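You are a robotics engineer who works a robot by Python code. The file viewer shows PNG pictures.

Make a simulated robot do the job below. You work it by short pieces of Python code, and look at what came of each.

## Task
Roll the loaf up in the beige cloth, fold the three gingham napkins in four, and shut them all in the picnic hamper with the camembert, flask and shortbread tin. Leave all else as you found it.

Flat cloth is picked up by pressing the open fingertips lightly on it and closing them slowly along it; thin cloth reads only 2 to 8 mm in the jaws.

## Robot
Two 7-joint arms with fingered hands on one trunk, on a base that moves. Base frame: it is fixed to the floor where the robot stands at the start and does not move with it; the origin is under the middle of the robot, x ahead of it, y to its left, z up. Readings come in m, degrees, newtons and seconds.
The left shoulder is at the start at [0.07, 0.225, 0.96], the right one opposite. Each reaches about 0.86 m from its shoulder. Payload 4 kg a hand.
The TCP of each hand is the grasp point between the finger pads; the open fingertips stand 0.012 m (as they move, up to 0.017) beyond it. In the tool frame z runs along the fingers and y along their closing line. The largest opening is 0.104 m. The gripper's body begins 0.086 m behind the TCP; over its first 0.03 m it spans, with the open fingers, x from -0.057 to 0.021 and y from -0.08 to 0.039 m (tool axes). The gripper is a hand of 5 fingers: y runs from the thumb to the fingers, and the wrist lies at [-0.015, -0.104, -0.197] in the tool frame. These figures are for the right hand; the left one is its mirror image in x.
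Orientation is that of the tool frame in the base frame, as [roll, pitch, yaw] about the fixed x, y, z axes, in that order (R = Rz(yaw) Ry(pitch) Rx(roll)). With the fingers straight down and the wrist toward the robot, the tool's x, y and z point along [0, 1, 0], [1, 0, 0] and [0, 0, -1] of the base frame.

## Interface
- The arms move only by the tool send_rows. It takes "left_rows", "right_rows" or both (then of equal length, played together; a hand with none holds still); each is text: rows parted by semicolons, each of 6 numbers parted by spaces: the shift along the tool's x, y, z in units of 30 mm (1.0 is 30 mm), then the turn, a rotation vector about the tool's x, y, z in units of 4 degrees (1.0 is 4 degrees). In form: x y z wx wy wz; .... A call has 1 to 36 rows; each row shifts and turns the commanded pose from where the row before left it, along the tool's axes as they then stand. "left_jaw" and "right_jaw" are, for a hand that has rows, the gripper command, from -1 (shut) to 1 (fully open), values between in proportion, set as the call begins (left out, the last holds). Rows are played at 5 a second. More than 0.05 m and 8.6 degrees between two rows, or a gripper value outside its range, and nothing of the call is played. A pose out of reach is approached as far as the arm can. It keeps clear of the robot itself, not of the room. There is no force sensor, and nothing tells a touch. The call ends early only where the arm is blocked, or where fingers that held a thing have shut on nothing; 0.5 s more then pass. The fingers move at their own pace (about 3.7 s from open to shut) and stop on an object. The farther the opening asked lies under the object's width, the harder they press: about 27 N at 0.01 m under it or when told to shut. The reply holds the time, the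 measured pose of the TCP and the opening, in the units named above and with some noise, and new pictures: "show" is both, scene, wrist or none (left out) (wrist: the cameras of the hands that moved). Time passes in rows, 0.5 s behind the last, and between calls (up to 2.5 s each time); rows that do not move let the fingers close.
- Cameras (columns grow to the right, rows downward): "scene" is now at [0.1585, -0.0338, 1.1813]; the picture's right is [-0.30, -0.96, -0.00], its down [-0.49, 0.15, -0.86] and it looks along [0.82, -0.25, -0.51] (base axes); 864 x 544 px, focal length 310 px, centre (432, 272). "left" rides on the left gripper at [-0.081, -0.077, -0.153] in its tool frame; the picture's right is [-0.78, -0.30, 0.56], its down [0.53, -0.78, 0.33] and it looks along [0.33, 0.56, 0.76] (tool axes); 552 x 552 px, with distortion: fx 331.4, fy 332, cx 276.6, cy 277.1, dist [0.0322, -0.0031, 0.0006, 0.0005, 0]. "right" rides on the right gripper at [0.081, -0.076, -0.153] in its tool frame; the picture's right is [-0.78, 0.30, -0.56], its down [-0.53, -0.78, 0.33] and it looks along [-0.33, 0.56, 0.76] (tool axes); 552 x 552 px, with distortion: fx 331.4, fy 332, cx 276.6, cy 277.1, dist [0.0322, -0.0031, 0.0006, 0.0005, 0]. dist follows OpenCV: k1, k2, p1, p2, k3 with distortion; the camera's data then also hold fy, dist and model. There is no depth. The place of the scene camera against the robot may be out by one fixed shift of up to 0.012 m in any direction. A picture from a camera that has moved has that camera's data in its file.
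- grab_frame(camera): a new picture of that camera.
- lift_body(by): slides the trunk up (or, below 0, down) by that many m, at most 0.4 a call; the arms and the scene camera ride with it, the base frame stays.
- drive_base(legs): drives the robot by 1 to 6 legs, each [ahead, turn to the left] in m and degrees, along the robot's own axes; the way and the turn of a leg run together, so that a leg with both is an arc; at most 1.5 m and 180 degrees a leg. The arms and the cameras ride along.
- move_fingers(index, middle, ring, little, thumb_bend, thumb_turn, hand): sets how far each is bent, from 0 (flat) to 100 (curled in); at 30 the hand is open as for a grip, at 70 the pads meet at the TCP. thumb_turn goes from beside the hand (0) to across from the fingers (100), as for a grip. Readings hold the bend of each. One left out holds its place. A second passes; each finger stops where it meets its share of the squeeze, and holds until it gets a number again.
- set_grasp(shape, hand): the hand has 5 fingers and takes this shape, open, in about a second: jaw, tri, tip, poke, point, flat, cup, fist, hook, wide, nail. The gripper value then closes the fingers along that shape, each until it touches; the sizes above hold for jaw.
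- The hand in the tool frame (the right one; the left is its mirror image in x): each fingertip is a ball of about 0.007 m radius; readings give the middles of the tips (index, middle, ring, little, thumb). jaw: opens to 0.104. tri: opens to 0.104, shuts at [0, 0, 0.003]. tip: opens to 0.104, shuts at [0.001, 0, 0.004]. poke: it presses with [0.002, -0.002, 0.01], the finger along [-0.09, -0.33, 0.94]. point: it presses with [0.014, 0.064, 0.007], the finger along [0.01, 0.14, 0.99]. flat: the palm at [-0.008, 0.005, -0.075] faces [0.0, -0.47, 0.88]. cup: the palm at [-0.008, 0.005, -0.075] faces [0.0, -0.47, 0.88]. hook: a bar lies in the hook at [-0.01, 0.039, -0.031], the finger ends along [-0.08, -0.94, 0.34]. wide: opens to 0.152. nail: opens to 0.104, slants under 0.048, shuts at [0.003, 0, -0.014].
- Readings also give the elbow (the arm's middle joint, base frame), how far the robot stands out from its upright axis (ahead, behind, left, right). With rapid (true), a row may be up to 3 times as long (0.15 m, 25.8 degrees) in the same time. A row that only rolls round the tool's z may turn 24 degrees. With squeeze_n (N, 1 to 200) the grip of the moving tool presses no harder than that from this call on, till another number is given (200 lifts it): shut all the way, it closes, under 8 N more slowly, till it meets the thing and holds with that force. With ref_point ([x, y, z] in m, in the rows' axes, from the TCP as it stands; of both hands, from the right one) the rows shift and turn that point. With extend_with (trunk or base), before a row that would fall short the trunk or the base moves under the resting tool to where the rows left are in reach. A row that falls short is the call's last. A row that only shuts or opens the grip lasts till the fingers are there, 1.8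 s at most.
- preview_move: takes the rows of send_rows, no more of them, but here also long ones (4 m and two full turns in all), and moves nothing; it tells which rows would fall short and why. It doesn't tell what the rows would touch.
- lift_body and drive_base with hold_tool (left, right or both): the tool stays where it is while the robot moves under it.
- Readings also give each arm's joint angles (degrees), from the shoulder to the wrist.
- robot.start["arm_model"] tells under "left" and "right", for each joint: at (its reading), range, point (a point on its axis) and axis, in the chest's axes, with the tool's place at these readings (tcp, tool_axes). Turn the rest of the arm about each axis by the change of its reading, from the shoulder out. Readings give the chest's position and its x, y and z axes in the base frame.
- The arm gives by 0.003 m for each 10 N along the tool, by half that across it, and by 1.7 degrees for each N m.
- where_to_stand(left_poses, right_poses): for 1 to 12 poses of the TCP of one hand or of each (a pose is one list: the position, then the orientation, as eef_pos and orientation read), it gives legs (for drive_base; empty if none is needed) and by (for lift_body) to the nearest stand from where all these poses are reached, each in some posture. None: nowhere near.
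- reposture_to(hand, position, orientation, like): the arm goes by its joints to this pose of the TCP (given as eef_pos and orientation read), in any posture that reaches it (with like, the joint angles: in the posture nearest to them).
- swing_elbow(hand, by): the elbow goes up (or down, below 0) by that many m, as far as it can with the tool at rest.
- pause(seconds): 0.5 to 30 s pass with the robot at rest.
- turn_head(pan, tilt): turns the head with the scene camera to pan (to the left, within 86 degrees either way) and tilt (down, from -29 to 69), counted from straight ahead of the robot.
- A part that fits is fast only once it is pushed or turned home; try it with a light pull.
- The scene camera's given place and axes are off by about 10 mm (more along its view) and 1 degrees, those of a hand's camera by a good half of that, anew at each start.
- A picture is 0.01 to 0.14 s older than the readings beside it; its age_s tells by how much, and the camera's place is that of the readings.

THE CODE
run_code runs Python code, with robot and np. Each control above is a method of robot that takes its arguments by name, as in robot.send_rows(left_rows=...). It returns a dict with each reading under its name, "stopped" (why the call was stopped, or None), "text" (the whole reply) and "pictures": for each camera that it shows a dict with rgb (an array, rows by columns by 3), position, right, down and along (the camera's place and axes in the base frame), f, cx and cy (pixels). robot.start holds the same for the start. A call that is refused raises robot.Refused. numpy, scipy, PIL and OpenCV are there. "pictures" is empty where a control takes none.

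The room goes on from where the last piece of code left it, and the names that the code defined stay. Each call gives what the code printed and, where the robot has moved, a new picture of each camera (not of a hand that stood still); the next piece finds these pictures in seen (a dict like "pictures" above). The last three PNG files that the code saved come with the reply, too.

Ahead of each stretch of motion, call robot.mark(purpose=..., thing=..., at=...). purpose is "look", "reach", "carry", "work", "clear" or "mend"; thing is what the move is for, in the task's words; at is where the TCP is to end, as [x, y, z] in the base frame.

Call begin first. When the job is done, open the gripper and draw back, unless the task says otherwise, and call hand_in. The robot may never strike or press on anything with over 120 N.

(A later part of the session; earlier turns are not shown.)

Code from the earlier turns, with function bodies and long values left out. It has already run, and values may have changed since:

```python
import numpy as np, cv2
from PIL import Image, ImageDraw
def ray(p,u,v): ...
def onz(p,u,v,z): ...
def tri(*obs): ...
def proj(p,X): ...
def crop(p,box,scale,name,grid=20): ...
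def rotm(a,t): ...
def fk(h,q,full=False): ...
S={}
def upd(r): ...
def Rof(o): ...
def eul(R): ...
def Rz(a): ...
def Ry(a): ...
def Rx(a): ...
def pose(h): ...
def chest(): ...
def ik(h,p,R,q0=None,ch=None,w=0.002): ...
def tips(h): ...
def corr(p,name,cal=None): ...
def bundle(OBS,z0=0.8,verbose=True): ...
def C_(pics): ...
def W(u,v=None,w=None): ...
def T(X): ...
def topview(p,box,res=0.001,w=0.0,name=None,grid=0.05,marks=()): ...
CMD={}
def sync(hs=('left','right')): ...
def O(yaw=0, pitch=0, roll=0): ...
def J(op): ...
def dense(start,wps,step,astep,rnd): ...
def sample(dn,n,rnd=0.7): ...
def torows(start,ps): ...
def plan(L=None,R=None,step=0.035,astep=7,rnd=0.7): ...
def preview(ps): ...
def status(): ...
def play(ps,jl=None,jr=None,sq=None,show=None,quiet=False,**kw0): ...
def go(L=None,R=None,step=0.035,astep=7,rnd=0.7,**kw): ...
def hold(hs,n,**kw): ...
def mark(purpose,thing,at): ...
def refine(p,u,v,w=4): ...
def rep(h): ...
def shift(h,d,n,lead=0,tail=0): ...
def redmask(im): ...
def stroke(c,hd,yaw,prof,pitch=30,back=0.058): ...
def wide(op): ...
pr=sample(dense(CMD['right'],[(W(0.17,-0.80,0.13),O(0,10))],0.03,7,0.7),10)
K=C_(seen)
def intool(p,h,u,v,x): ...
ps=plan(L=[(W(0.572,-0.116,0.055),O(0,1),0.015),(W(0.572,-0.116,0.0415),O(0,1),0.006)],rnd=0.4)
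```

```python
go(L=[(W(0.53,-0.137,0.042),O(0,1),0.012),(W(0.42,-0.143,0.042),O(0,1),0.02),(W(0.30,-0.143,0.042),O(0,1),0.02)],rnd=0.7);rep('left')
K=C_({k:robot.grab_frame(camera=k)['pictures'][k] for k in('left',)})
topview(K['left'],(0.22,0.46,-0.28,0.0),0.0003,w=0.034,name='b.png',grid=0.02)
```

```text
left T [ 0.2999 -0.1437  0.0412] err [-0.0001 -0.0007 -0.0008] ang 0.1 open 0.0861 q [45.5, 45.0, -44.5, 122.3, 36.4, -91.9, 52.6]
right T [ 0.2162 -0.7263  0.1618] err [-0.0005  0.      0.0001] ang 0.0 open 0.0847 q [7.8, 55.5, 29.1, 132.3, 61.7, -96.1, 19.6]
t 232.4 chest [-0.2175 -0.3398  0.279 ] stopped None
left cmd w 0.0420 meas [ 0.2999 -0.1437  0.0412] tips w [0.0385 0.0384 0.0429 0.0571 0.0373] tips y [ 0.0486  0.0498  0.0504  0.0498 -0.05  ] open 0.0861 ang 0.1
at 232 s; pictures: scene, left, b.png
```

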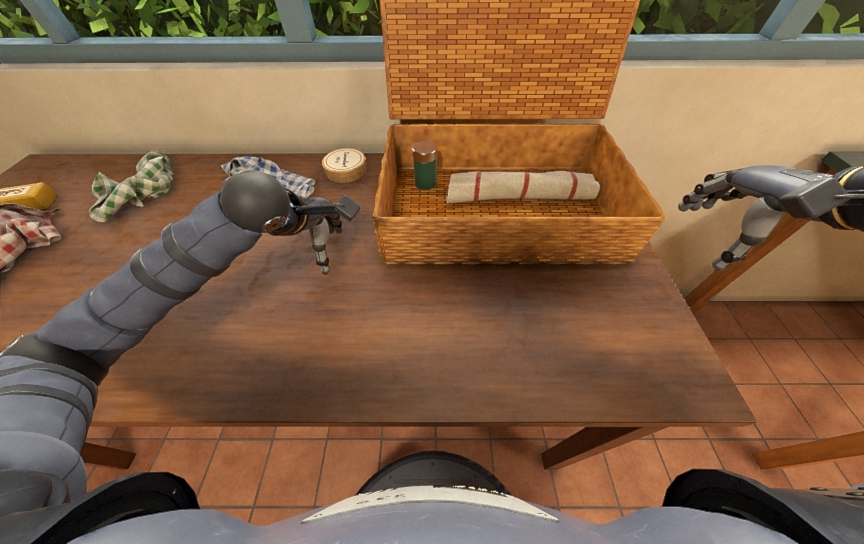

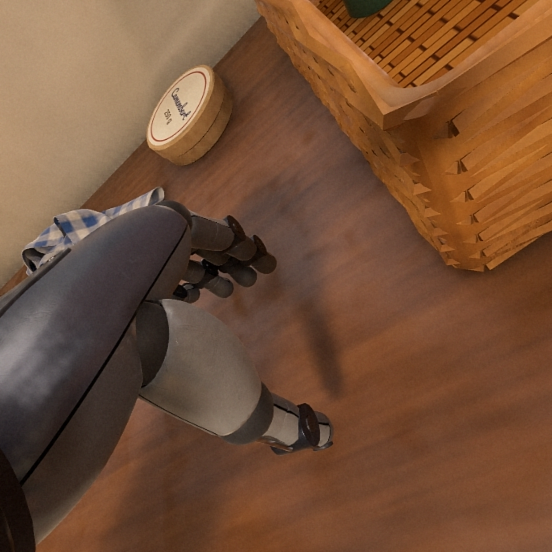

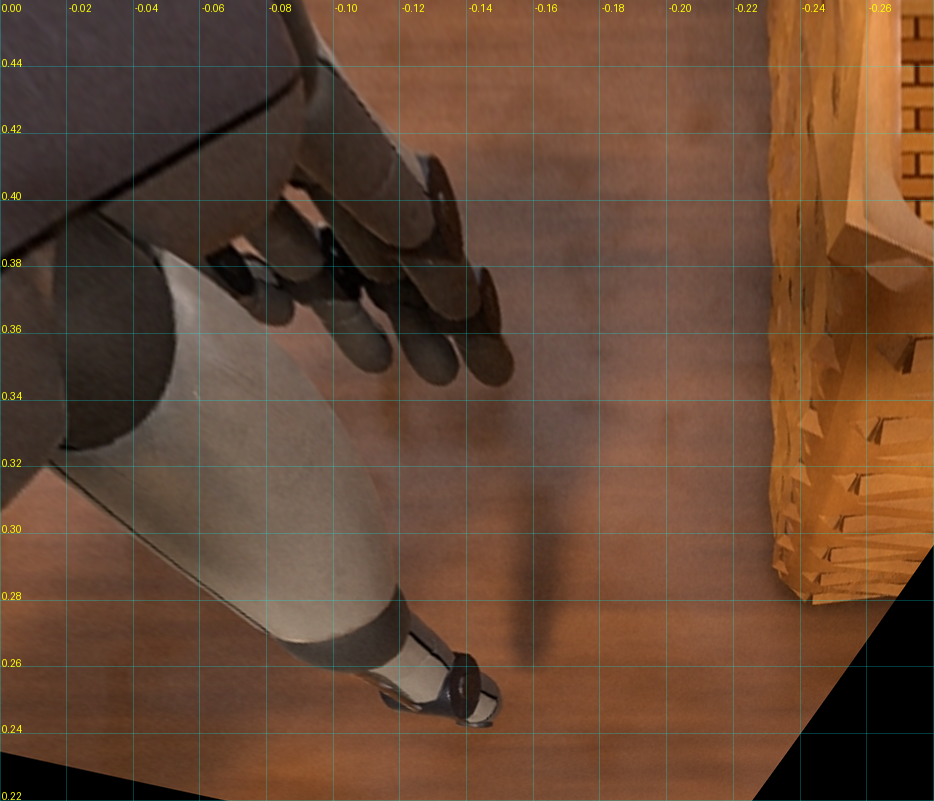

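```python
mark('mend','camembert, draw it nearer',W(0.613,-0.111,0.018))
go(L=[(W(0.36,-0.135,0.075),O(0,0)),(W(0.50,-0.115,0.08),O(0,0))],jl=wide(0.126),quiet=True)
r=upd(robot.drive_base(legs=[[0,-16]],hold_tool='left'));sync();status();print(S['robot x, y, heading'])
ps=plan(L=[(W(0.611,-0.111,0.07),O(0,-1)),(W(0.6115,-0.111,0.048),O(0,-1),0.012)],step=0.025);print(preview(ps)[:60]);play(ps)
K=C_({k:robot.grab_frame(camera=k)['pictures'][k] for k in('left',)})
topview(K['left'],(0.48,0.72,-0.26,0.02),0.0003,w=0.034,name='b.png',grid=0.02);print(T(tips('left')))
```

```text
left T [ 0.5007 -0.1156  0.0796] err [0. 0. 0.] ang 0.0 open 0.1264 q [54.4, 53.2, -36.6, 88.2, 46.0, -80.7, 34.0]
right T [ 0.0923 -0.8307  0.1617] err [0. 0. 0.] ang 0.0 open 0.0847 q [7.7, 55.6, 29.0, 132.3, 62.0, -96.1, 19.7]
t 237.8 chest [-0.2174 -0.3397  0.2791] stopped None
[0.3883, -1.455, -10.1]
every row is in reach
left fingertips at the last pose, as n
left T [ 0.6112 -0.1106  0.0478] err [-0.0003  0.0004 -0.0002] ang 0.2 open 0.1264 q [68.2, 36.0, -39.8, 47.3, 42.2, -67.6, 15.1]
right T [ 0.0926 -0.8305  0.1616] err [ 0.0002  0.0002 -0.0001] ang 0.1 open 0.0847 q [7.7, 55.6, 29.1, 132.3, 62.0, -96.1, 19.7]
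t 240.0 chest [-0.2175 -0.3397  0.2791] stopped None
[[ 0.6816 -0.1166  0.0505]
 [ 0.681  -0.0997  0.0497]
 [ 0.6816 -0.0827  0.0541]
 [ 0.679  -0.0676  0.0735]
 [ 0.5414 -0.1107  0.0524]]
at 240 s; pictures: scene, right, left, b.png
```

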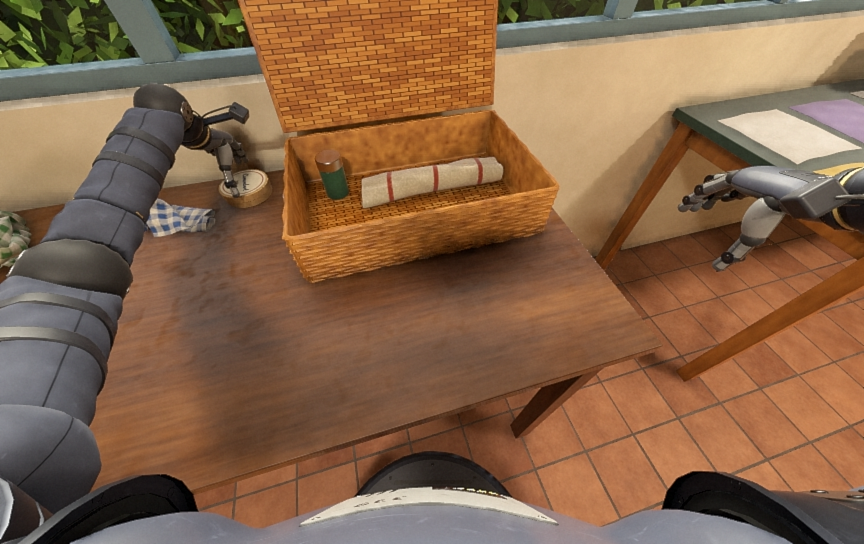

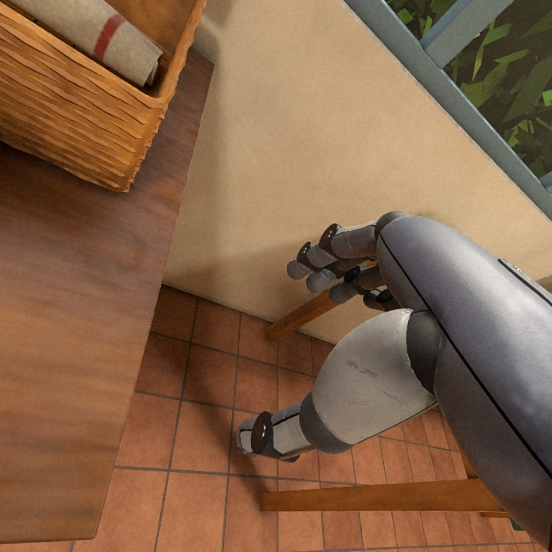

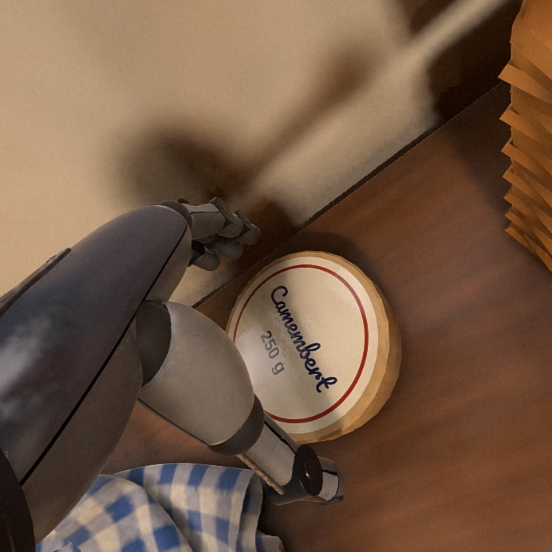

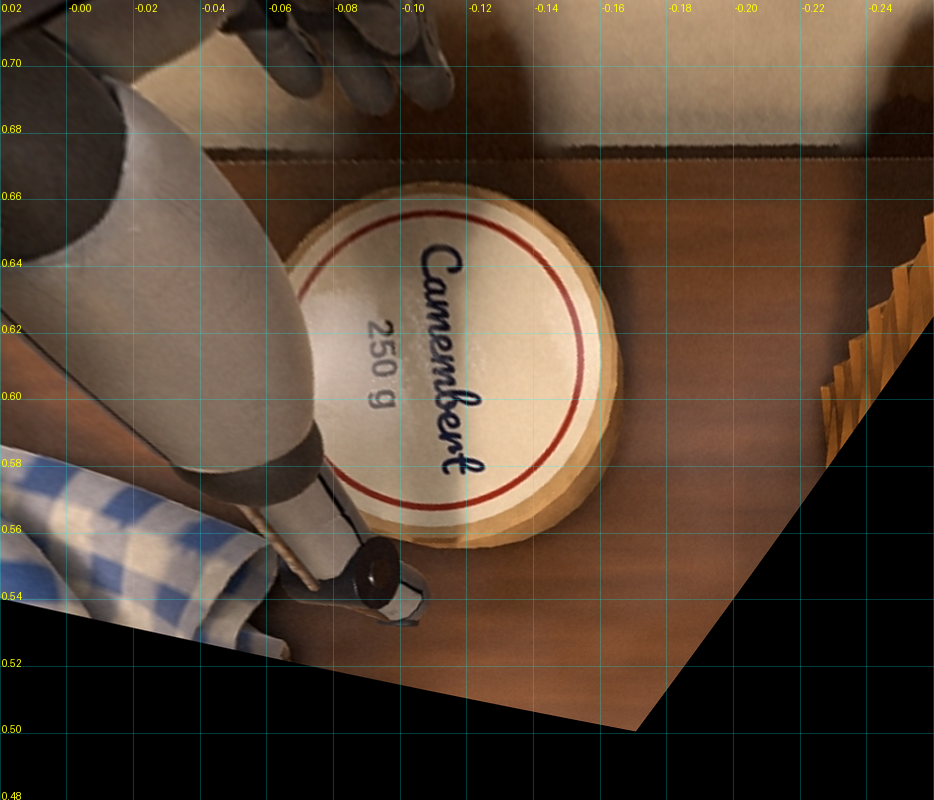

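```python
ps=plan(L=[(W(0.611,-0.1125,0.0205),O(0,-6),0.01)],rnd=0.5);print(preview(ps)[:40]);play(ps,quiet=True)
hold(['left'],6,jl=wide(0.08),sq=16);print(S['left_fingertips'],T(tips('left')))
Q0=C_({k:robot.grab_frame(camera=k)['pictures'][k] for k in('left',)})
go(L=[(W(0.59,-0.122,0.021),O(0,-6),0.008),(W(0.54,-0.14,0.022),O(0,-6),0.012),(W(0.50,-0.14,0.031),O(0,-6),0.008)],rnd=0.5);print(S['left_fingertips'],T(tips('left')))
Q1=C_({k:robot.grab_frame(camera=k)['pictures'][k] for k in('left',)})
Image.fromarray(np.hstack([Q0['left']['rgb'][180:480,150:450],Q1['left']['rgb'][180:480,150:450]])).resize((1500,750)).save('a.png')
```

```text
every row is in reach
left fingertips at
left T [ 0.6103 -0.1125  0.0217] err [-0.0007  0.      0.0012] ang 0.4 open 0.0983 q [71.1, 31.5, -40.1, 35.6, 43.3, -67.2, 10.0]
right T [ 0.0922 -0.8307  0.1617] err [-0.0001  0.      0.    ] ang 0.1 open 0.0847 q [7.7, 55.6, 29.1, 132.3, 62.0, -96.1, 19.7]
t 243.2 chest [-0.2179 -0.3398  0.2791] stopped None
[[-0.0059, 0.0621, 0.0011], [0.0109, 0.0569, 0.0045], [0.0285, 0.0541, 0.0013], [0.0432, 0.0532, -0.0176], [0.0001, -0.0618, 0.0012]] [[ 0.6719 -0.1186  0.014 ]
 [ 0.6665 -0.1018  0.0111]
 [ 0.6641 -0.0842  0.0145]
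 [ 0.6653 -0.0694  0.0333]
 [ 0.5488 -0.1121  0.0271]]
left T [ 0.5011 -0.1396  0.0376] err [0.0011 0.0004 0.0066] ang 0.4 open 0.0948 q [54.0, 47.3, -37.8, 81.8, 45.1, -82.0, 32.9]
right T [ 0.0918 -0.8312  0.1617] err [-0.0005 -0.0005  0.    ] ang 0.1 open 0.0847 q [7.5, 55.4, 29.1, 132.3, 61.8, -96.0, 19.6]
t 246.5 chest [-0.2184 -0.3403  0.2801] stopped None
[[-0.006, 0.0567, 0.0031], [0.011, 0.0545, 0.0047], [0.0278, 0.0513, 0.0007], [0.0432, 0.0532, -0.0176], [0.0008, -0.052, 0.0039]] [[ 0.5571 -0.1459  0.0286]
 [ 0.5548 -0.1289  0.0272]
 [ 0.5521 -0.112   0.0313]
 [ 0.556  -0.0965  0.0492]
 [ 0.449  -0.1386  0.0392]]
at 246 s; pictures: scene, left, a.png
```

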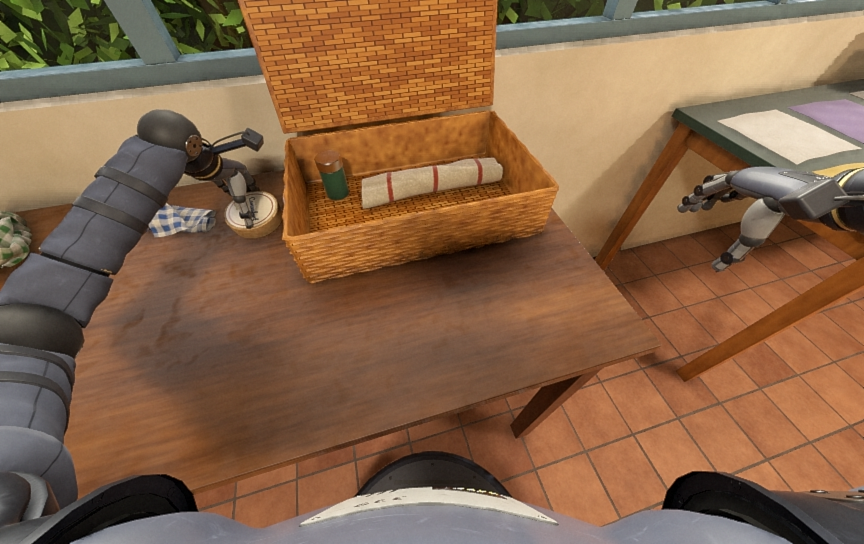

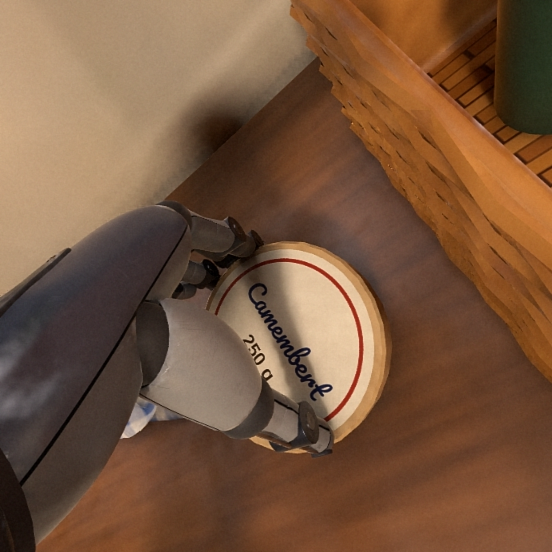

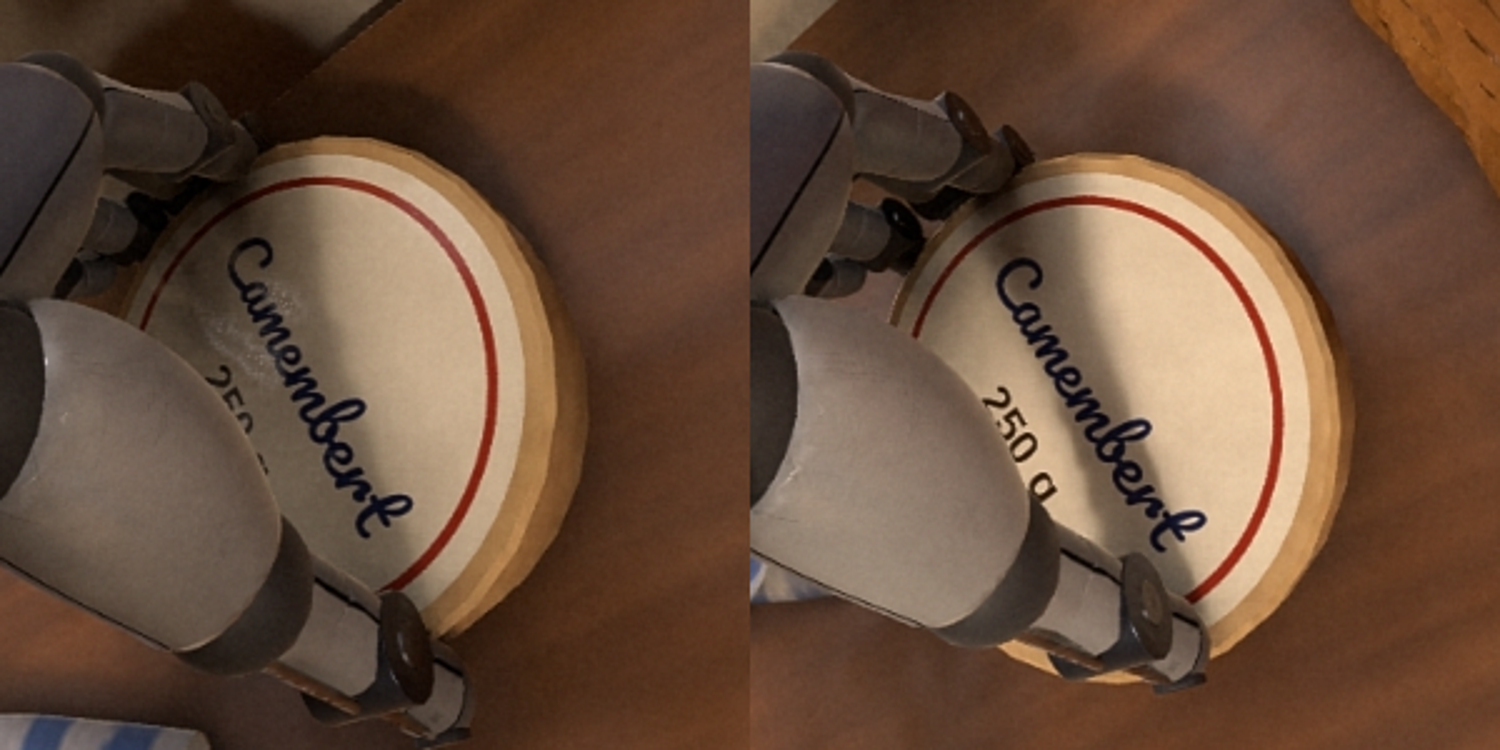

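```python
go(L=[(W(0.497,-0.14,0.044),O(0,-3),0.004)],jl=wide(0.122),rnd=0.4)
Q1=C_({k:robot.grab_frame(camera=k)['pictures'][k] for k in('left',)})
topview(Q1['left'],(0.38,0.62,-0.28,0.0),0.0003,w=0.034,name='b.png',grid=0.02);print(T(tips('left')))
```

```text
left T [ 0.4967 -0.139   0.0437] err [-0.0003  0.001  -0.0003] ang 0.2 open 0.1227 q [52.3, 49.0, -37.4, 86.4, 43.4, -81.3, 35.3]
right T [ 0.0925 -0.8307  0.1617] err [ 0.0002 -0.      0.    ] ang 0.1 open 0.0847 q [7.6, 55.5, 29.1, 132.3, 61.9, -96.1, 19.6]
t 247.9 chest [-0.2175 -0.3398  0.2799] stopped None
[[ 0.565  -0.1452  0.043 ]
 [ 0.5645 -0.1275  0.041 ]
 [ 0.5658 -0.1102  0.0448]
 [ 0.5615 -0.0962  0.0634]
 [ 0.4292 -0.1404  0.0515]]
at 248 s; pictures: scene, left, b.png
```

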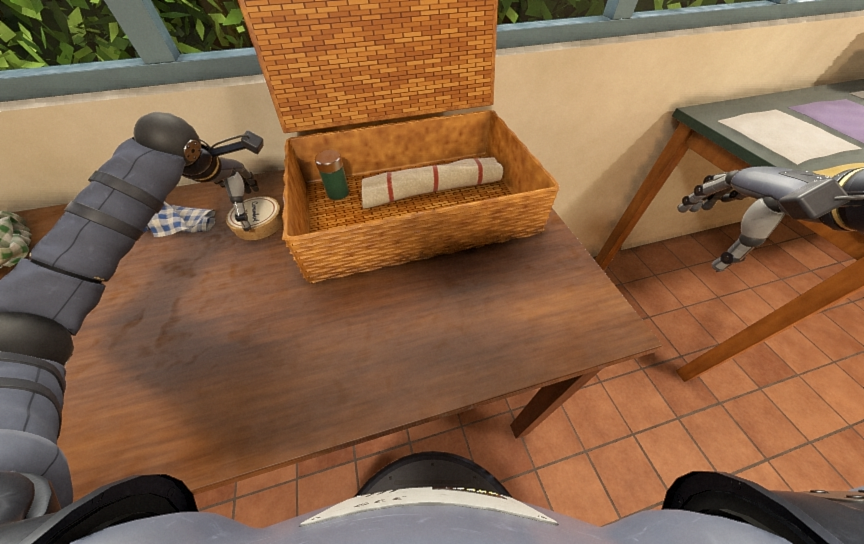

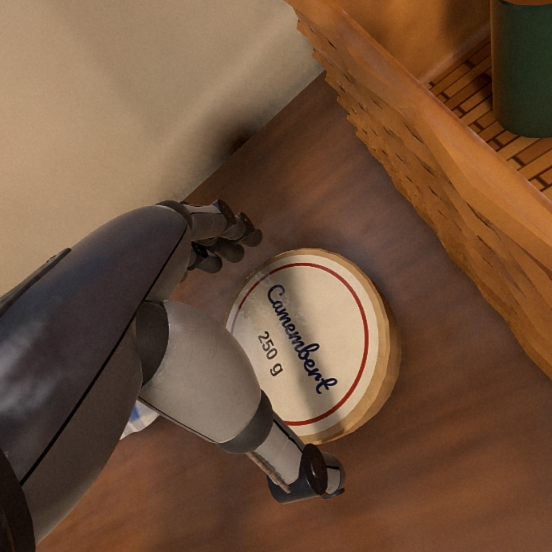

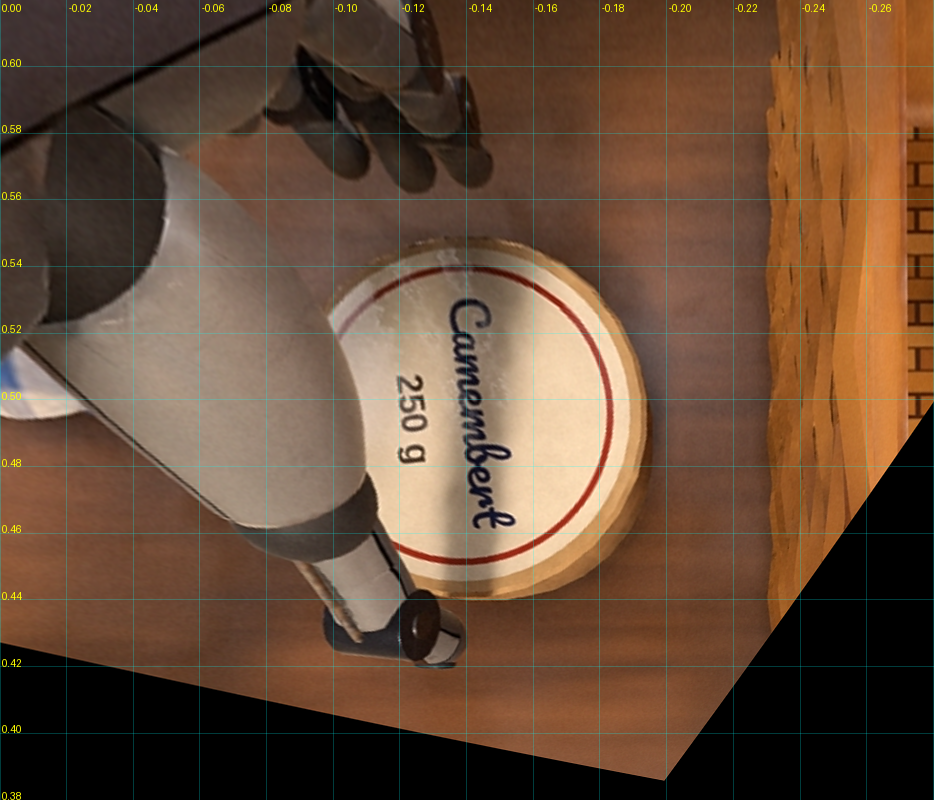

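```python
go(L=[(W(0.494,-0.145,0.018),O(0,-3),0.009)],rnd=0.4,quiet=True)
go(L=[(W(0.40,-0.147,0.018),O(0,-3),0.018),(W(0.33,-0.147,0.018),O(0,-3),0.018)],jl=wide(0.112),rnd=0.7,quiet=True)
r=upd(robot.lift_body(by=0.11,hold_tool='left'))
r=upd(robot.drive_base(legs=[[0,15.3]],hold_tool='left'));sync();status();print(S['robot x, y, heading'])
```

```text
left T [ 0.3301 -0.1484  0.0178] err [0. 0. 0.] ang 0.0 open 0.1134 q [35.4, 40.0, -48.8, 105.8, 26.9, -76.1, 48.7]
right T [ 0.2099 -0.7322  0.2714] err [0. 0. 0.] ang 0.0 open 0.0847 q [7.4, 55.5, 29.4, 132.3, 62.1, -96.1, 19.6]
t 257.4 chest [-0.2175 -0.3398  0.3894] stopped None
[0.3916, -1.4544, 5.0]
at 257 s; pictures: scene, right, left
```

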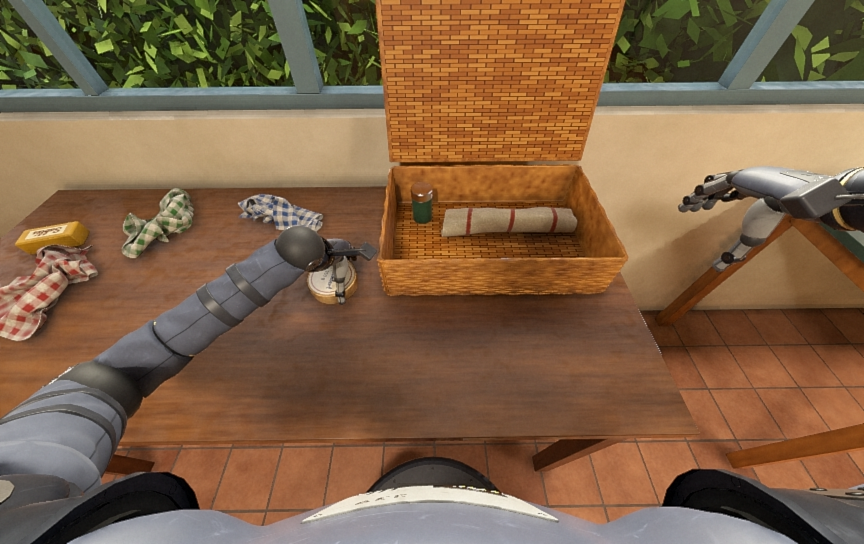

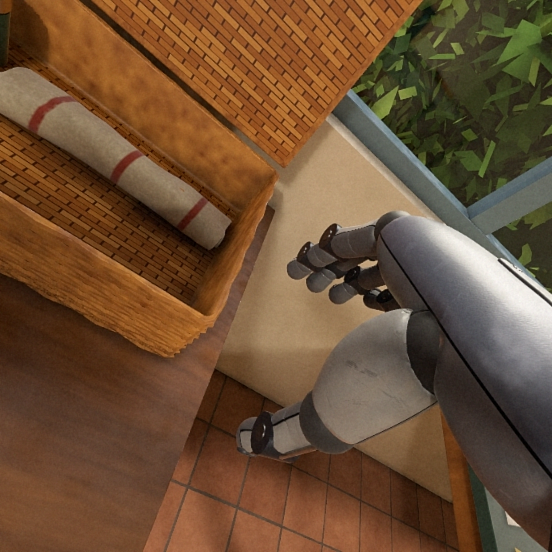

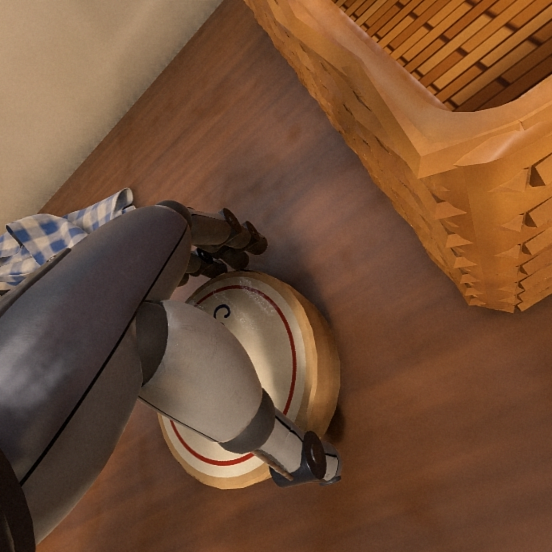

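```python
K=C_(seen)
topview(K['left'],(0.22,0.44,-0.26,0.0),0.0003,w=0.034,name='a.png',grid=0.02);print(T(tips('left')))
topview(K['scene'],(0.22,0.44,-0.26,0.0),0.0004,w=0.034,name='b.png',grid=0.02)
```

```text
[[ 0.3924 -0.1556  0.0145]
 [ 0.3929 -0.1376  0.0133]
 [ 0.3937 -0.1214  0.0176]
 [ 0.3924 -0.1059  0.0368]
 [ 0.2665 -0.1479  0.0216]]
at 257 s; pictures: a.png, b.png
```

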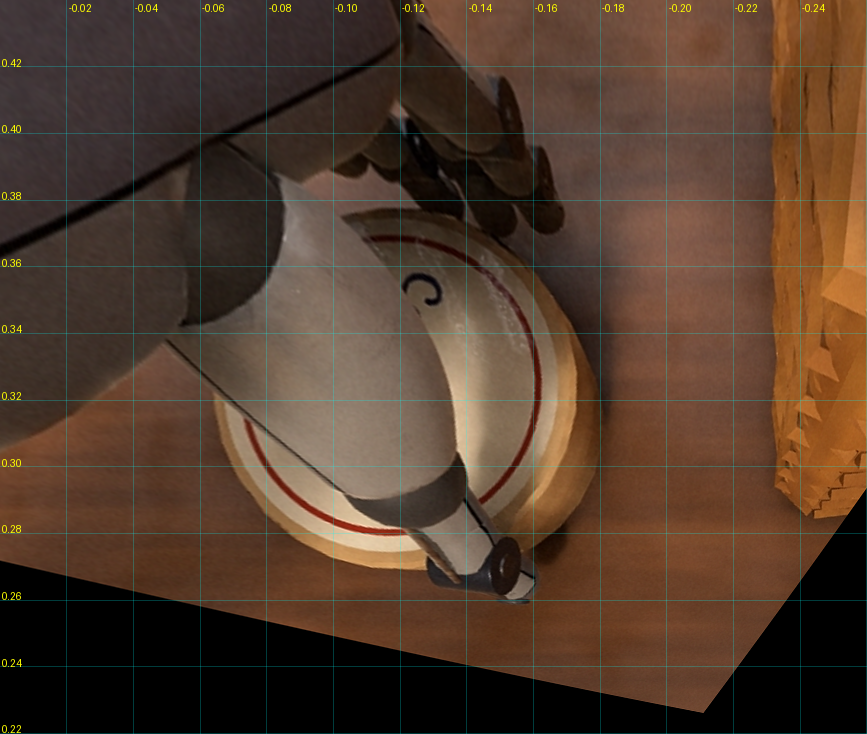

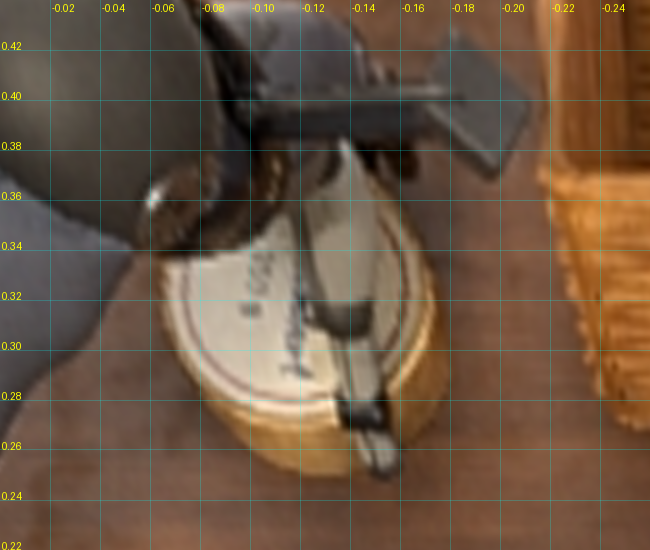

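```python
ps=plan(L=[(W(0.329,-0.122,0.018),O(0,-3),0.008),(W(0.28,-0.122,0.018),O(0,-3),0.014),(W(0.17,-0.128,0.018),O(0,-3),0.016)],
        R=[(W(0.17,-0.55,0.17),O(45,5)),(W(0.165,-0.36,0.09),O(90,0))])
print(preview(ps)[:40]);play(ps,jl=wide(0.122),jr=0.08)
K=C_({k:robot.grab_frame(camera=k)['pictures'][k] for k in('left','right','scene')})
topview(K['left'],(0.06,0.28,-0.26,0.0),0.0003,w=0.034,name='a.png',grid=0.02);print(T(tips('left')))
```

```text
every row is in reach
left fingertips at
left T [ 0.1699 -0.1284  0.0181] err [-0.0001 -0.0004  0.0001] ang 0.3 open 0.1218 q [14.8, 57.1, -46.8, 135.8, 17.8, -79.0, 63.5]
right T [ 0.1648 -0.3601  0.0895] err [-0.0002 -0.0001 -0.0005] ang 0.1 open 0.0821 q [31.4, 23.4, -40.9, 119.2, 63.6, -89.8, -26.8]
t 261.0 chest [-0.2173 -0.3397  0.389 ] stopped None
[[ 0.2375 -0.1353  0.0167]
 [ 0.2378 -0.1177  0.0166]
 [ 0.2393 -0.1019  0.0198]
 [ 0.2378 -0.0858  0.0396]
 [ 0.1023 -0.1284  0.0255]]
at 261 s; pictures: scene, right, left, a.png
```

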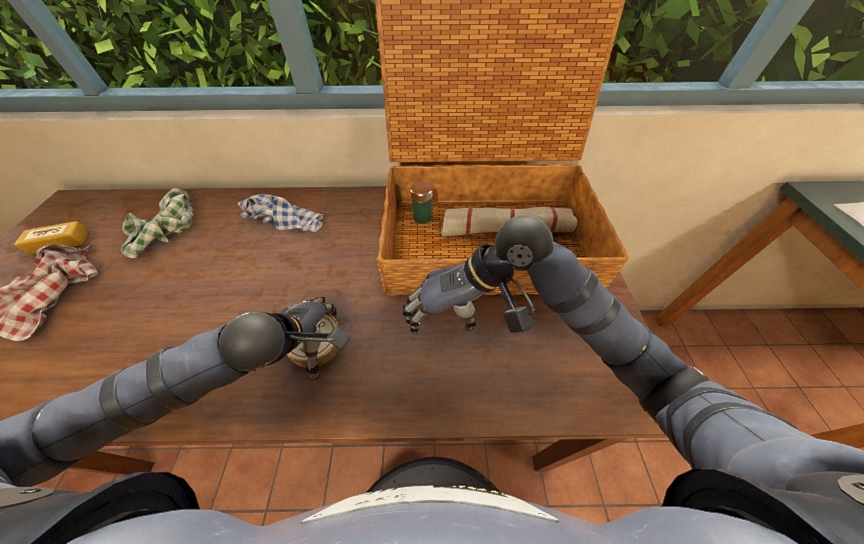

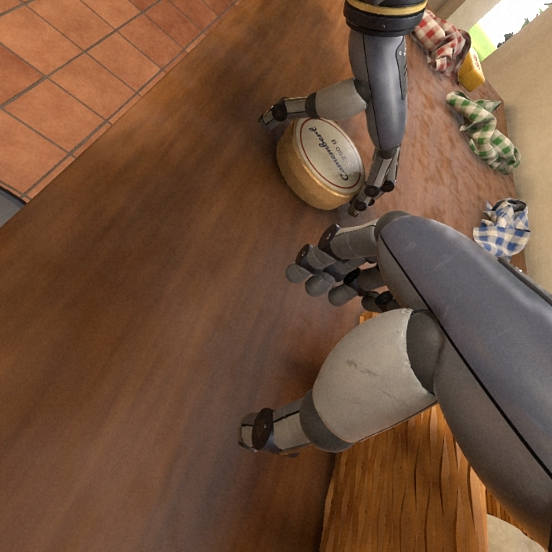

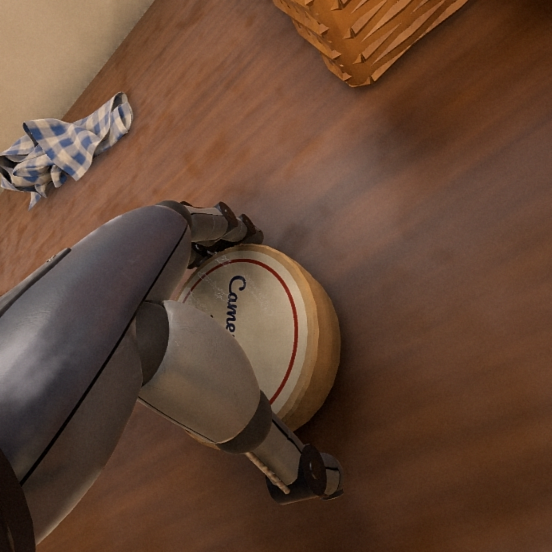

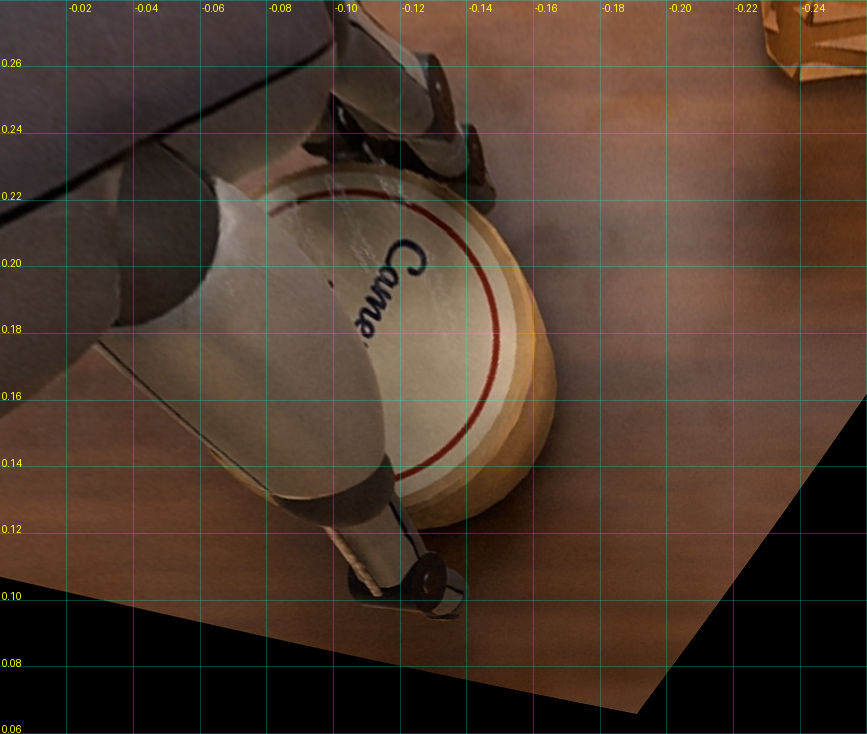

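```python
mark('reach','camembert, with both hands',W(0.1755,0.005,0.02))
go(L=[(W(0.175,-0.124,0.06),O(0,-3),0.015),(W(0.1755,-0.05,0.075),O(-40,0)),(W(0.1755,0.03,0.06),O(-90,0))],R=[(W(0.1755,-0.24,0.05),O(90,0))],astep=8,quiet=True)
r=upd(robot.set_grasp(shape='jaw',hand='left'))
go(L=[(W(0.1755,0.022,0.035),O(-90,0)),(W(0.1755,0.019,0.021),O(-90,0),0.006)],R=[(W(0.1755,-0.231,0.035),O(90,0)),(W(0.1755,-0.229,0.021),O(90,0),0.006)],step=0.008,jl=0.085,jr=0.085)
K=C_({k:robot.grab_frame(camera=k)['pictures'][k] for k in('left','right','scene')})
topview(K['scene'],(0.06,0.30,-0.3,0.1),0.0004,w=0.034,name='a.png',grid=0.02);print(T(tips('left')),T(tips('right')))
```

```text
left T [0.1752 0.0189 0.021 ] err [-0.0003 -0.0001 -0.    ] ang 0.0 open 0.0853 q [21.1, 75.8, -40.3, 99.0, 111.9, -66.1, -84.5]
right T [ 0.1756 -0.2291  0.0198] err [ 0.0001 -0.0001 -0.0012] ang 0.1 open 0.0876 q [34.5, 7.5, -56.6, 99.2, 50.8, -77.1, -25.7]
t 267.8 chest [-0.2175 -0.3394  0.3895] stopped None
[[ 0.1694 -0.0313  0.0176]
 [ 0.1863 -0.0314  0.0168]
 [ 0.2027 -0.0312  0.0215]
 [ 0.2181 -0.0325  0.0368]
 [ 0.1756  0.0688  0.0186]] [[ 0.1693 -0.1796  0.0158]
 [ 0.1868 -0.1793  0.0155]
 [ 0.2045 -0.179   0.0199]
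 [ 0.2174 -0.1812  0.0342]
 [ 0.175  -0.2797  0.0167]]
at 268 s; pictures: scene, right, left, a.png
```

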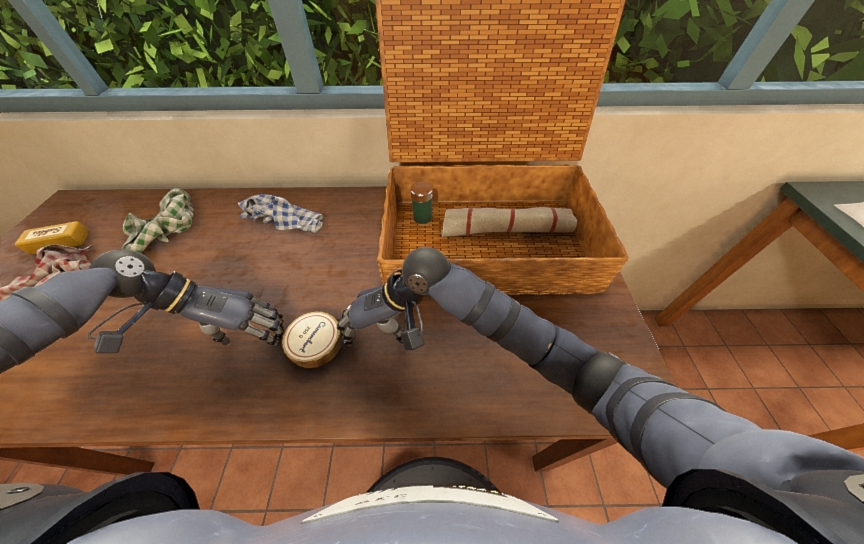

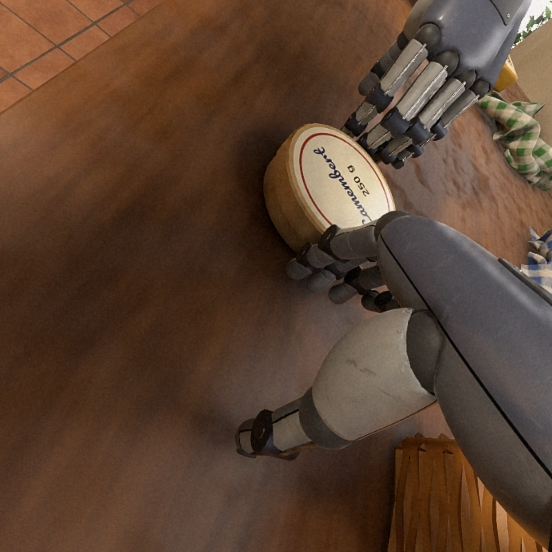

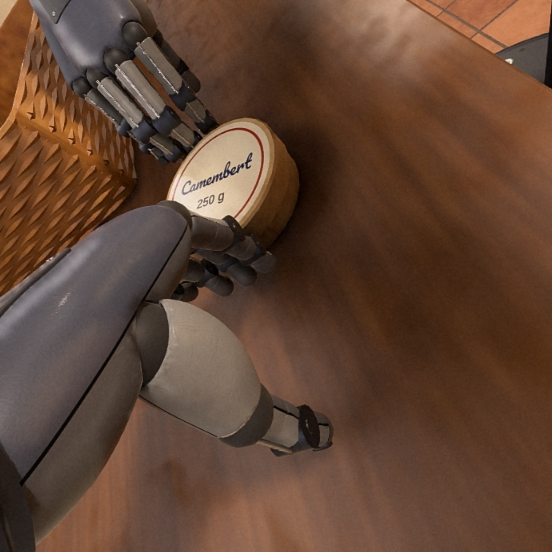

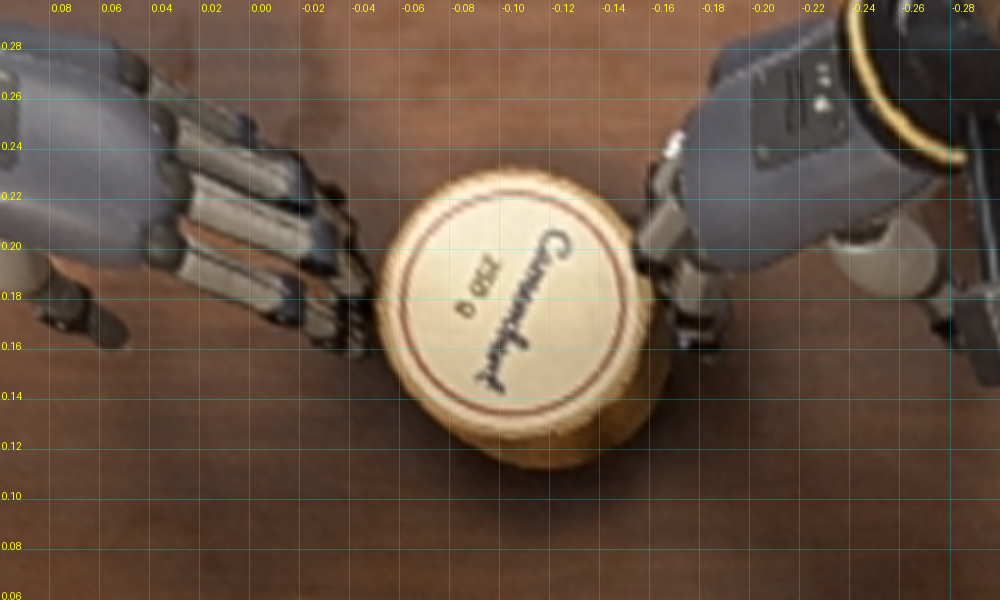

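```python
go(L=[(W(0.1755,0.0025,0.0195),O(-90,3))],R=[(W(0.1755,-0.2125,0.0205),O(90,3))],step=0.005,rnd=0.4)
print(T(tips('left')),T(tips('right')),S['left_fingertips'],S['right_fingertips'])
```

```text
left T [0.1755 0.0062 0.0209] err [-0.      0.0037  0.0014] ang 0.4 open 0.0812 q [20.1, 75.0, -39.8, 98.8, 114.3, -65.2, -85.7]
right T [ 0.1752 -0.217   0.0196] err [-0.0003 -0.0045 -0.0009] ang 0.2 open 0.0832 q [33.3, 6.9, -56.1, 98.4, 51.2, -74.0, -27.1]
t 269.3 chest [-0.2182 -0.3399  0.3895] stopped None
[[ 0.1699 -0.0442  0.02  ]
 [ 0.187  -0.0351  0.0177]
 [ 0.2032 -0.0437  0.024 ]
 [ 0.2186 -0.0441  0.0394]
 [ 0.1756  0.0559  0.016 ]] [[ 0.169  -0.1673  0.0185]
 [ 0.1862 -0.1758  0.0166]
 [ 0.2042 -0.167   0.0226]
 [ 0.2173 -0.1684  0.0381]
 [ 0.1745 -0.2673  0.0136]] [[-0.0058, 0.0502, 0.0034], [0.0113, 0.0411, 0.0053], [0.0275, 0.0501, -0.0005], [0.0429, 0.0514, -0.0158], [0.0004, -0.0499, 0.0024]] [[0.0063, 0.0495, 0.0039], [-0.011, 0.041, 0.0053], [-0.0289, 0.0501, -0.0002], [-0.0421, 0.0496, -0.0157], [0.0006, -0.0506, 0.0032]]
at 269 s; pictures: scene, right, left
```

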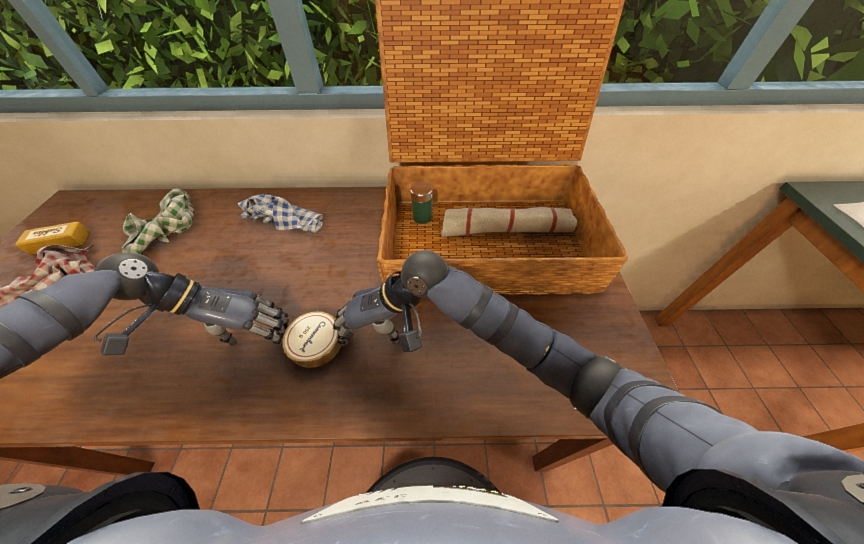

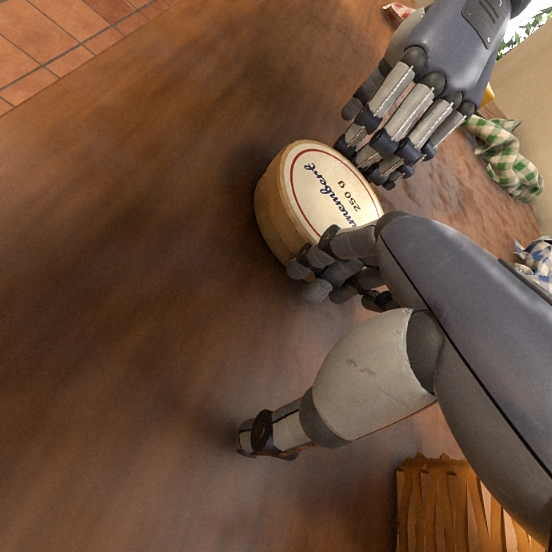

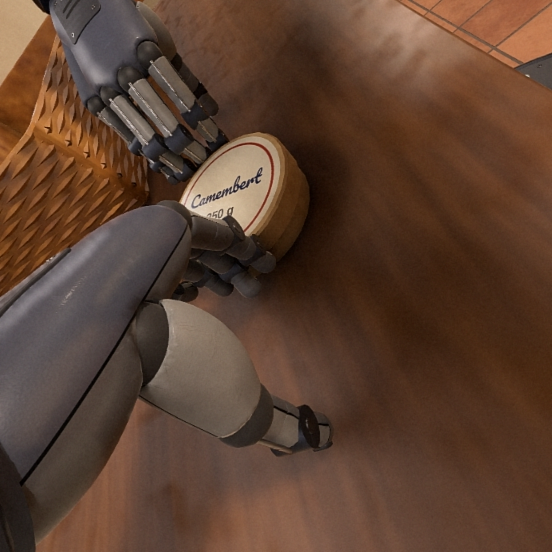

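```python
go(L=[(W(0.1755,0.024,0.0215),O(-90,3))],R=[(W(0.1755,-0.234,0.0235),O(90,3))],step=0.008,rnd=0.3,jl=0.104,jr=0.104,quiet=True)
print(S['left_fingertips'],S['right_fingertips'])
go(L=[(W(0.1755,0.0125,0.0215),O(-90,3))],R=[(W(0.1755,-0.2235,0.0235),O(90,3))],step=0.004,rnd=0.4)
print(T(tips('left')),T(tips('right')),S['left_fingertips'],S['right_fingertips'])
```

```text
[[-0.006, 0.0588, 0.0027], [0.011, 0.0699, 0.0011], [0.0274, 0.0602, 0.0001], [0.0429, 0.0572, -0.0191], [0.0001, -0.0602, 0.0028]] [[0.0057, 0.0594, 0.0032], [-0.0111, 0.0701, 0.0005], [-0.0283, 0.0587, 0.0002], [-0.0418, 0.054, -0.0167], [-0.0001, -0.0604, 0.0006]]
left T [0.176  0.0135 0.0238] err [0.0005 0.001  0.0023] ang 0.5 open 0.0977 q [19.8, 75.5, -39.0, 97.7, 115.6, -66.1, -87.3]
right T [ 0.1748 -0.2247  0.0242] err [-0.0007 -0.0012  0.0007] ang 0.3 open 0.0974 q [33.4, 8.1, -55.6, 99.9, 52.1, -74.6, -27.1]
t 272.0 chest [-0.2184 -0.3399  0.3896] stopped None
[[ 0.1699 -0.0446  0.0239]
 [ 0.1863 -0.0414  0.0218]
 [ 0.2036 -0.0465  0.0273]
 [ 0.2189 -0.0423  0.0464]
 [ 0.176   0.0726  0.0179]] [[ 0.1695 -0.1668  0.0247]
 [ 0.1859 -0.1695  0.0222]
 [ 0.203  -0.166   0.0274]
 [ 0.2165 -0.1717  0.0441]
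 [ 0.1751 -0.285   0.0201]] [[-0.0063, 0.058, 0.0032], [0.0101, 0.0548, 0.0052], [0.0274, 0.0602, 0.0001], [0.0429, 0.0572, -0.0191], [0.0002, -0.0593, 0.0025]] [[0.0052, 0.0578, 0.0028], [-0.0111, 0.055, 0.0052], [-0.0283, 0.0587, 0.0002], [-0.0418, 0.054, -0.0167], [-0.0001, -0.0604, 0.0006]]
at 272 s; pictures: scene, right, left
```

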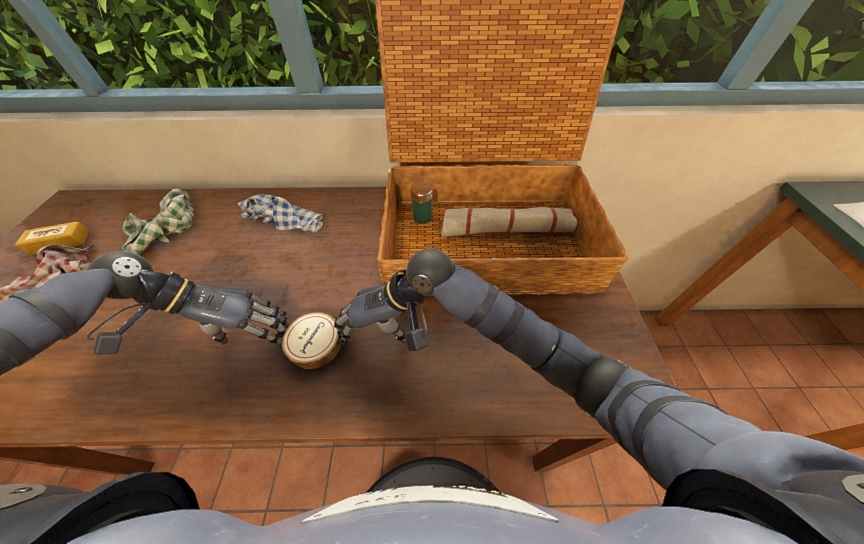

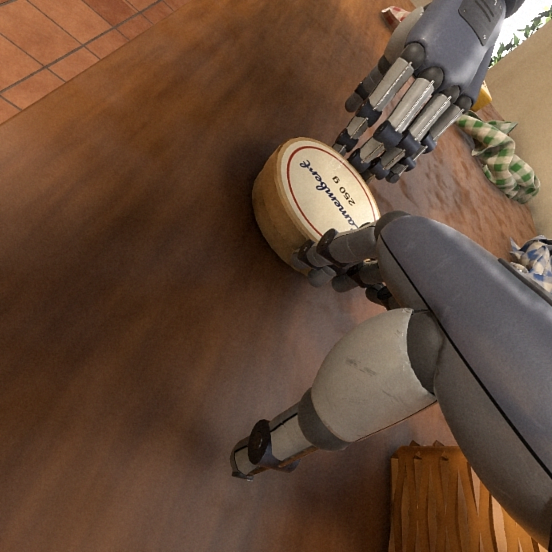

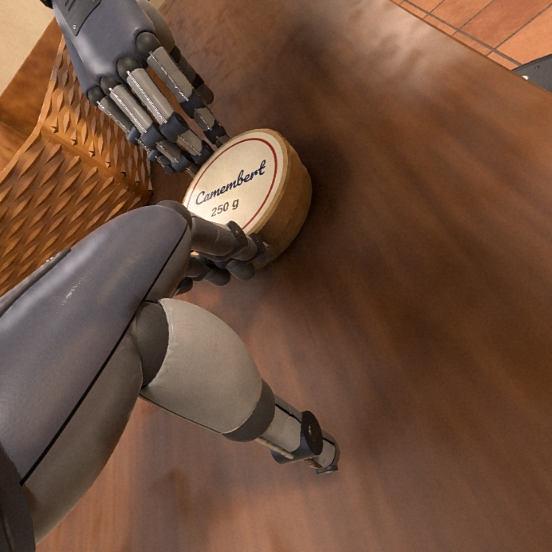

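```python
mark('carry','camembert',W(0.385,-0.39,0.03))
play({'left':shift('left',[0,-0.0007,0.025],5),'right':shift('right',[0,0.0007,0.025],5)})
print(T(tips('left'))[:3],T(tips('right'))[:3])
```

```text
left T [0.1754 0.0118 0.0464] err [-0.0001 -0.     -0.0001] ang 0.2 open 0.1032 q [20.9, 77.5, -37.9, 100.5, 116.1, -67.3, -84.4]
right T [ 0.1752 -0.2231  0.0475] err [-0.0003 -0.0003 -0.001 ] ang 0.3 open 0.0986 q [35.6, 7.4, -55.0, 101.7, 52.9, -77.8, -24.6]
t 273.9 chest [-0.2175 -0.3395  0.3895] stopped None
[[ 0.1686 -0.0466  0.0459]
 [ 0.1869 -0.0491  0.0462]
 [ 0.2029 -0.0483  0.0493]] [[ 0.1698 -0.1653  0.0475]
 [ 0.1861 -0.1621  0.0477]
 [ 0.2033 -0.1644  0.0501]]
at 274 s; pictures: scene, right, left
```

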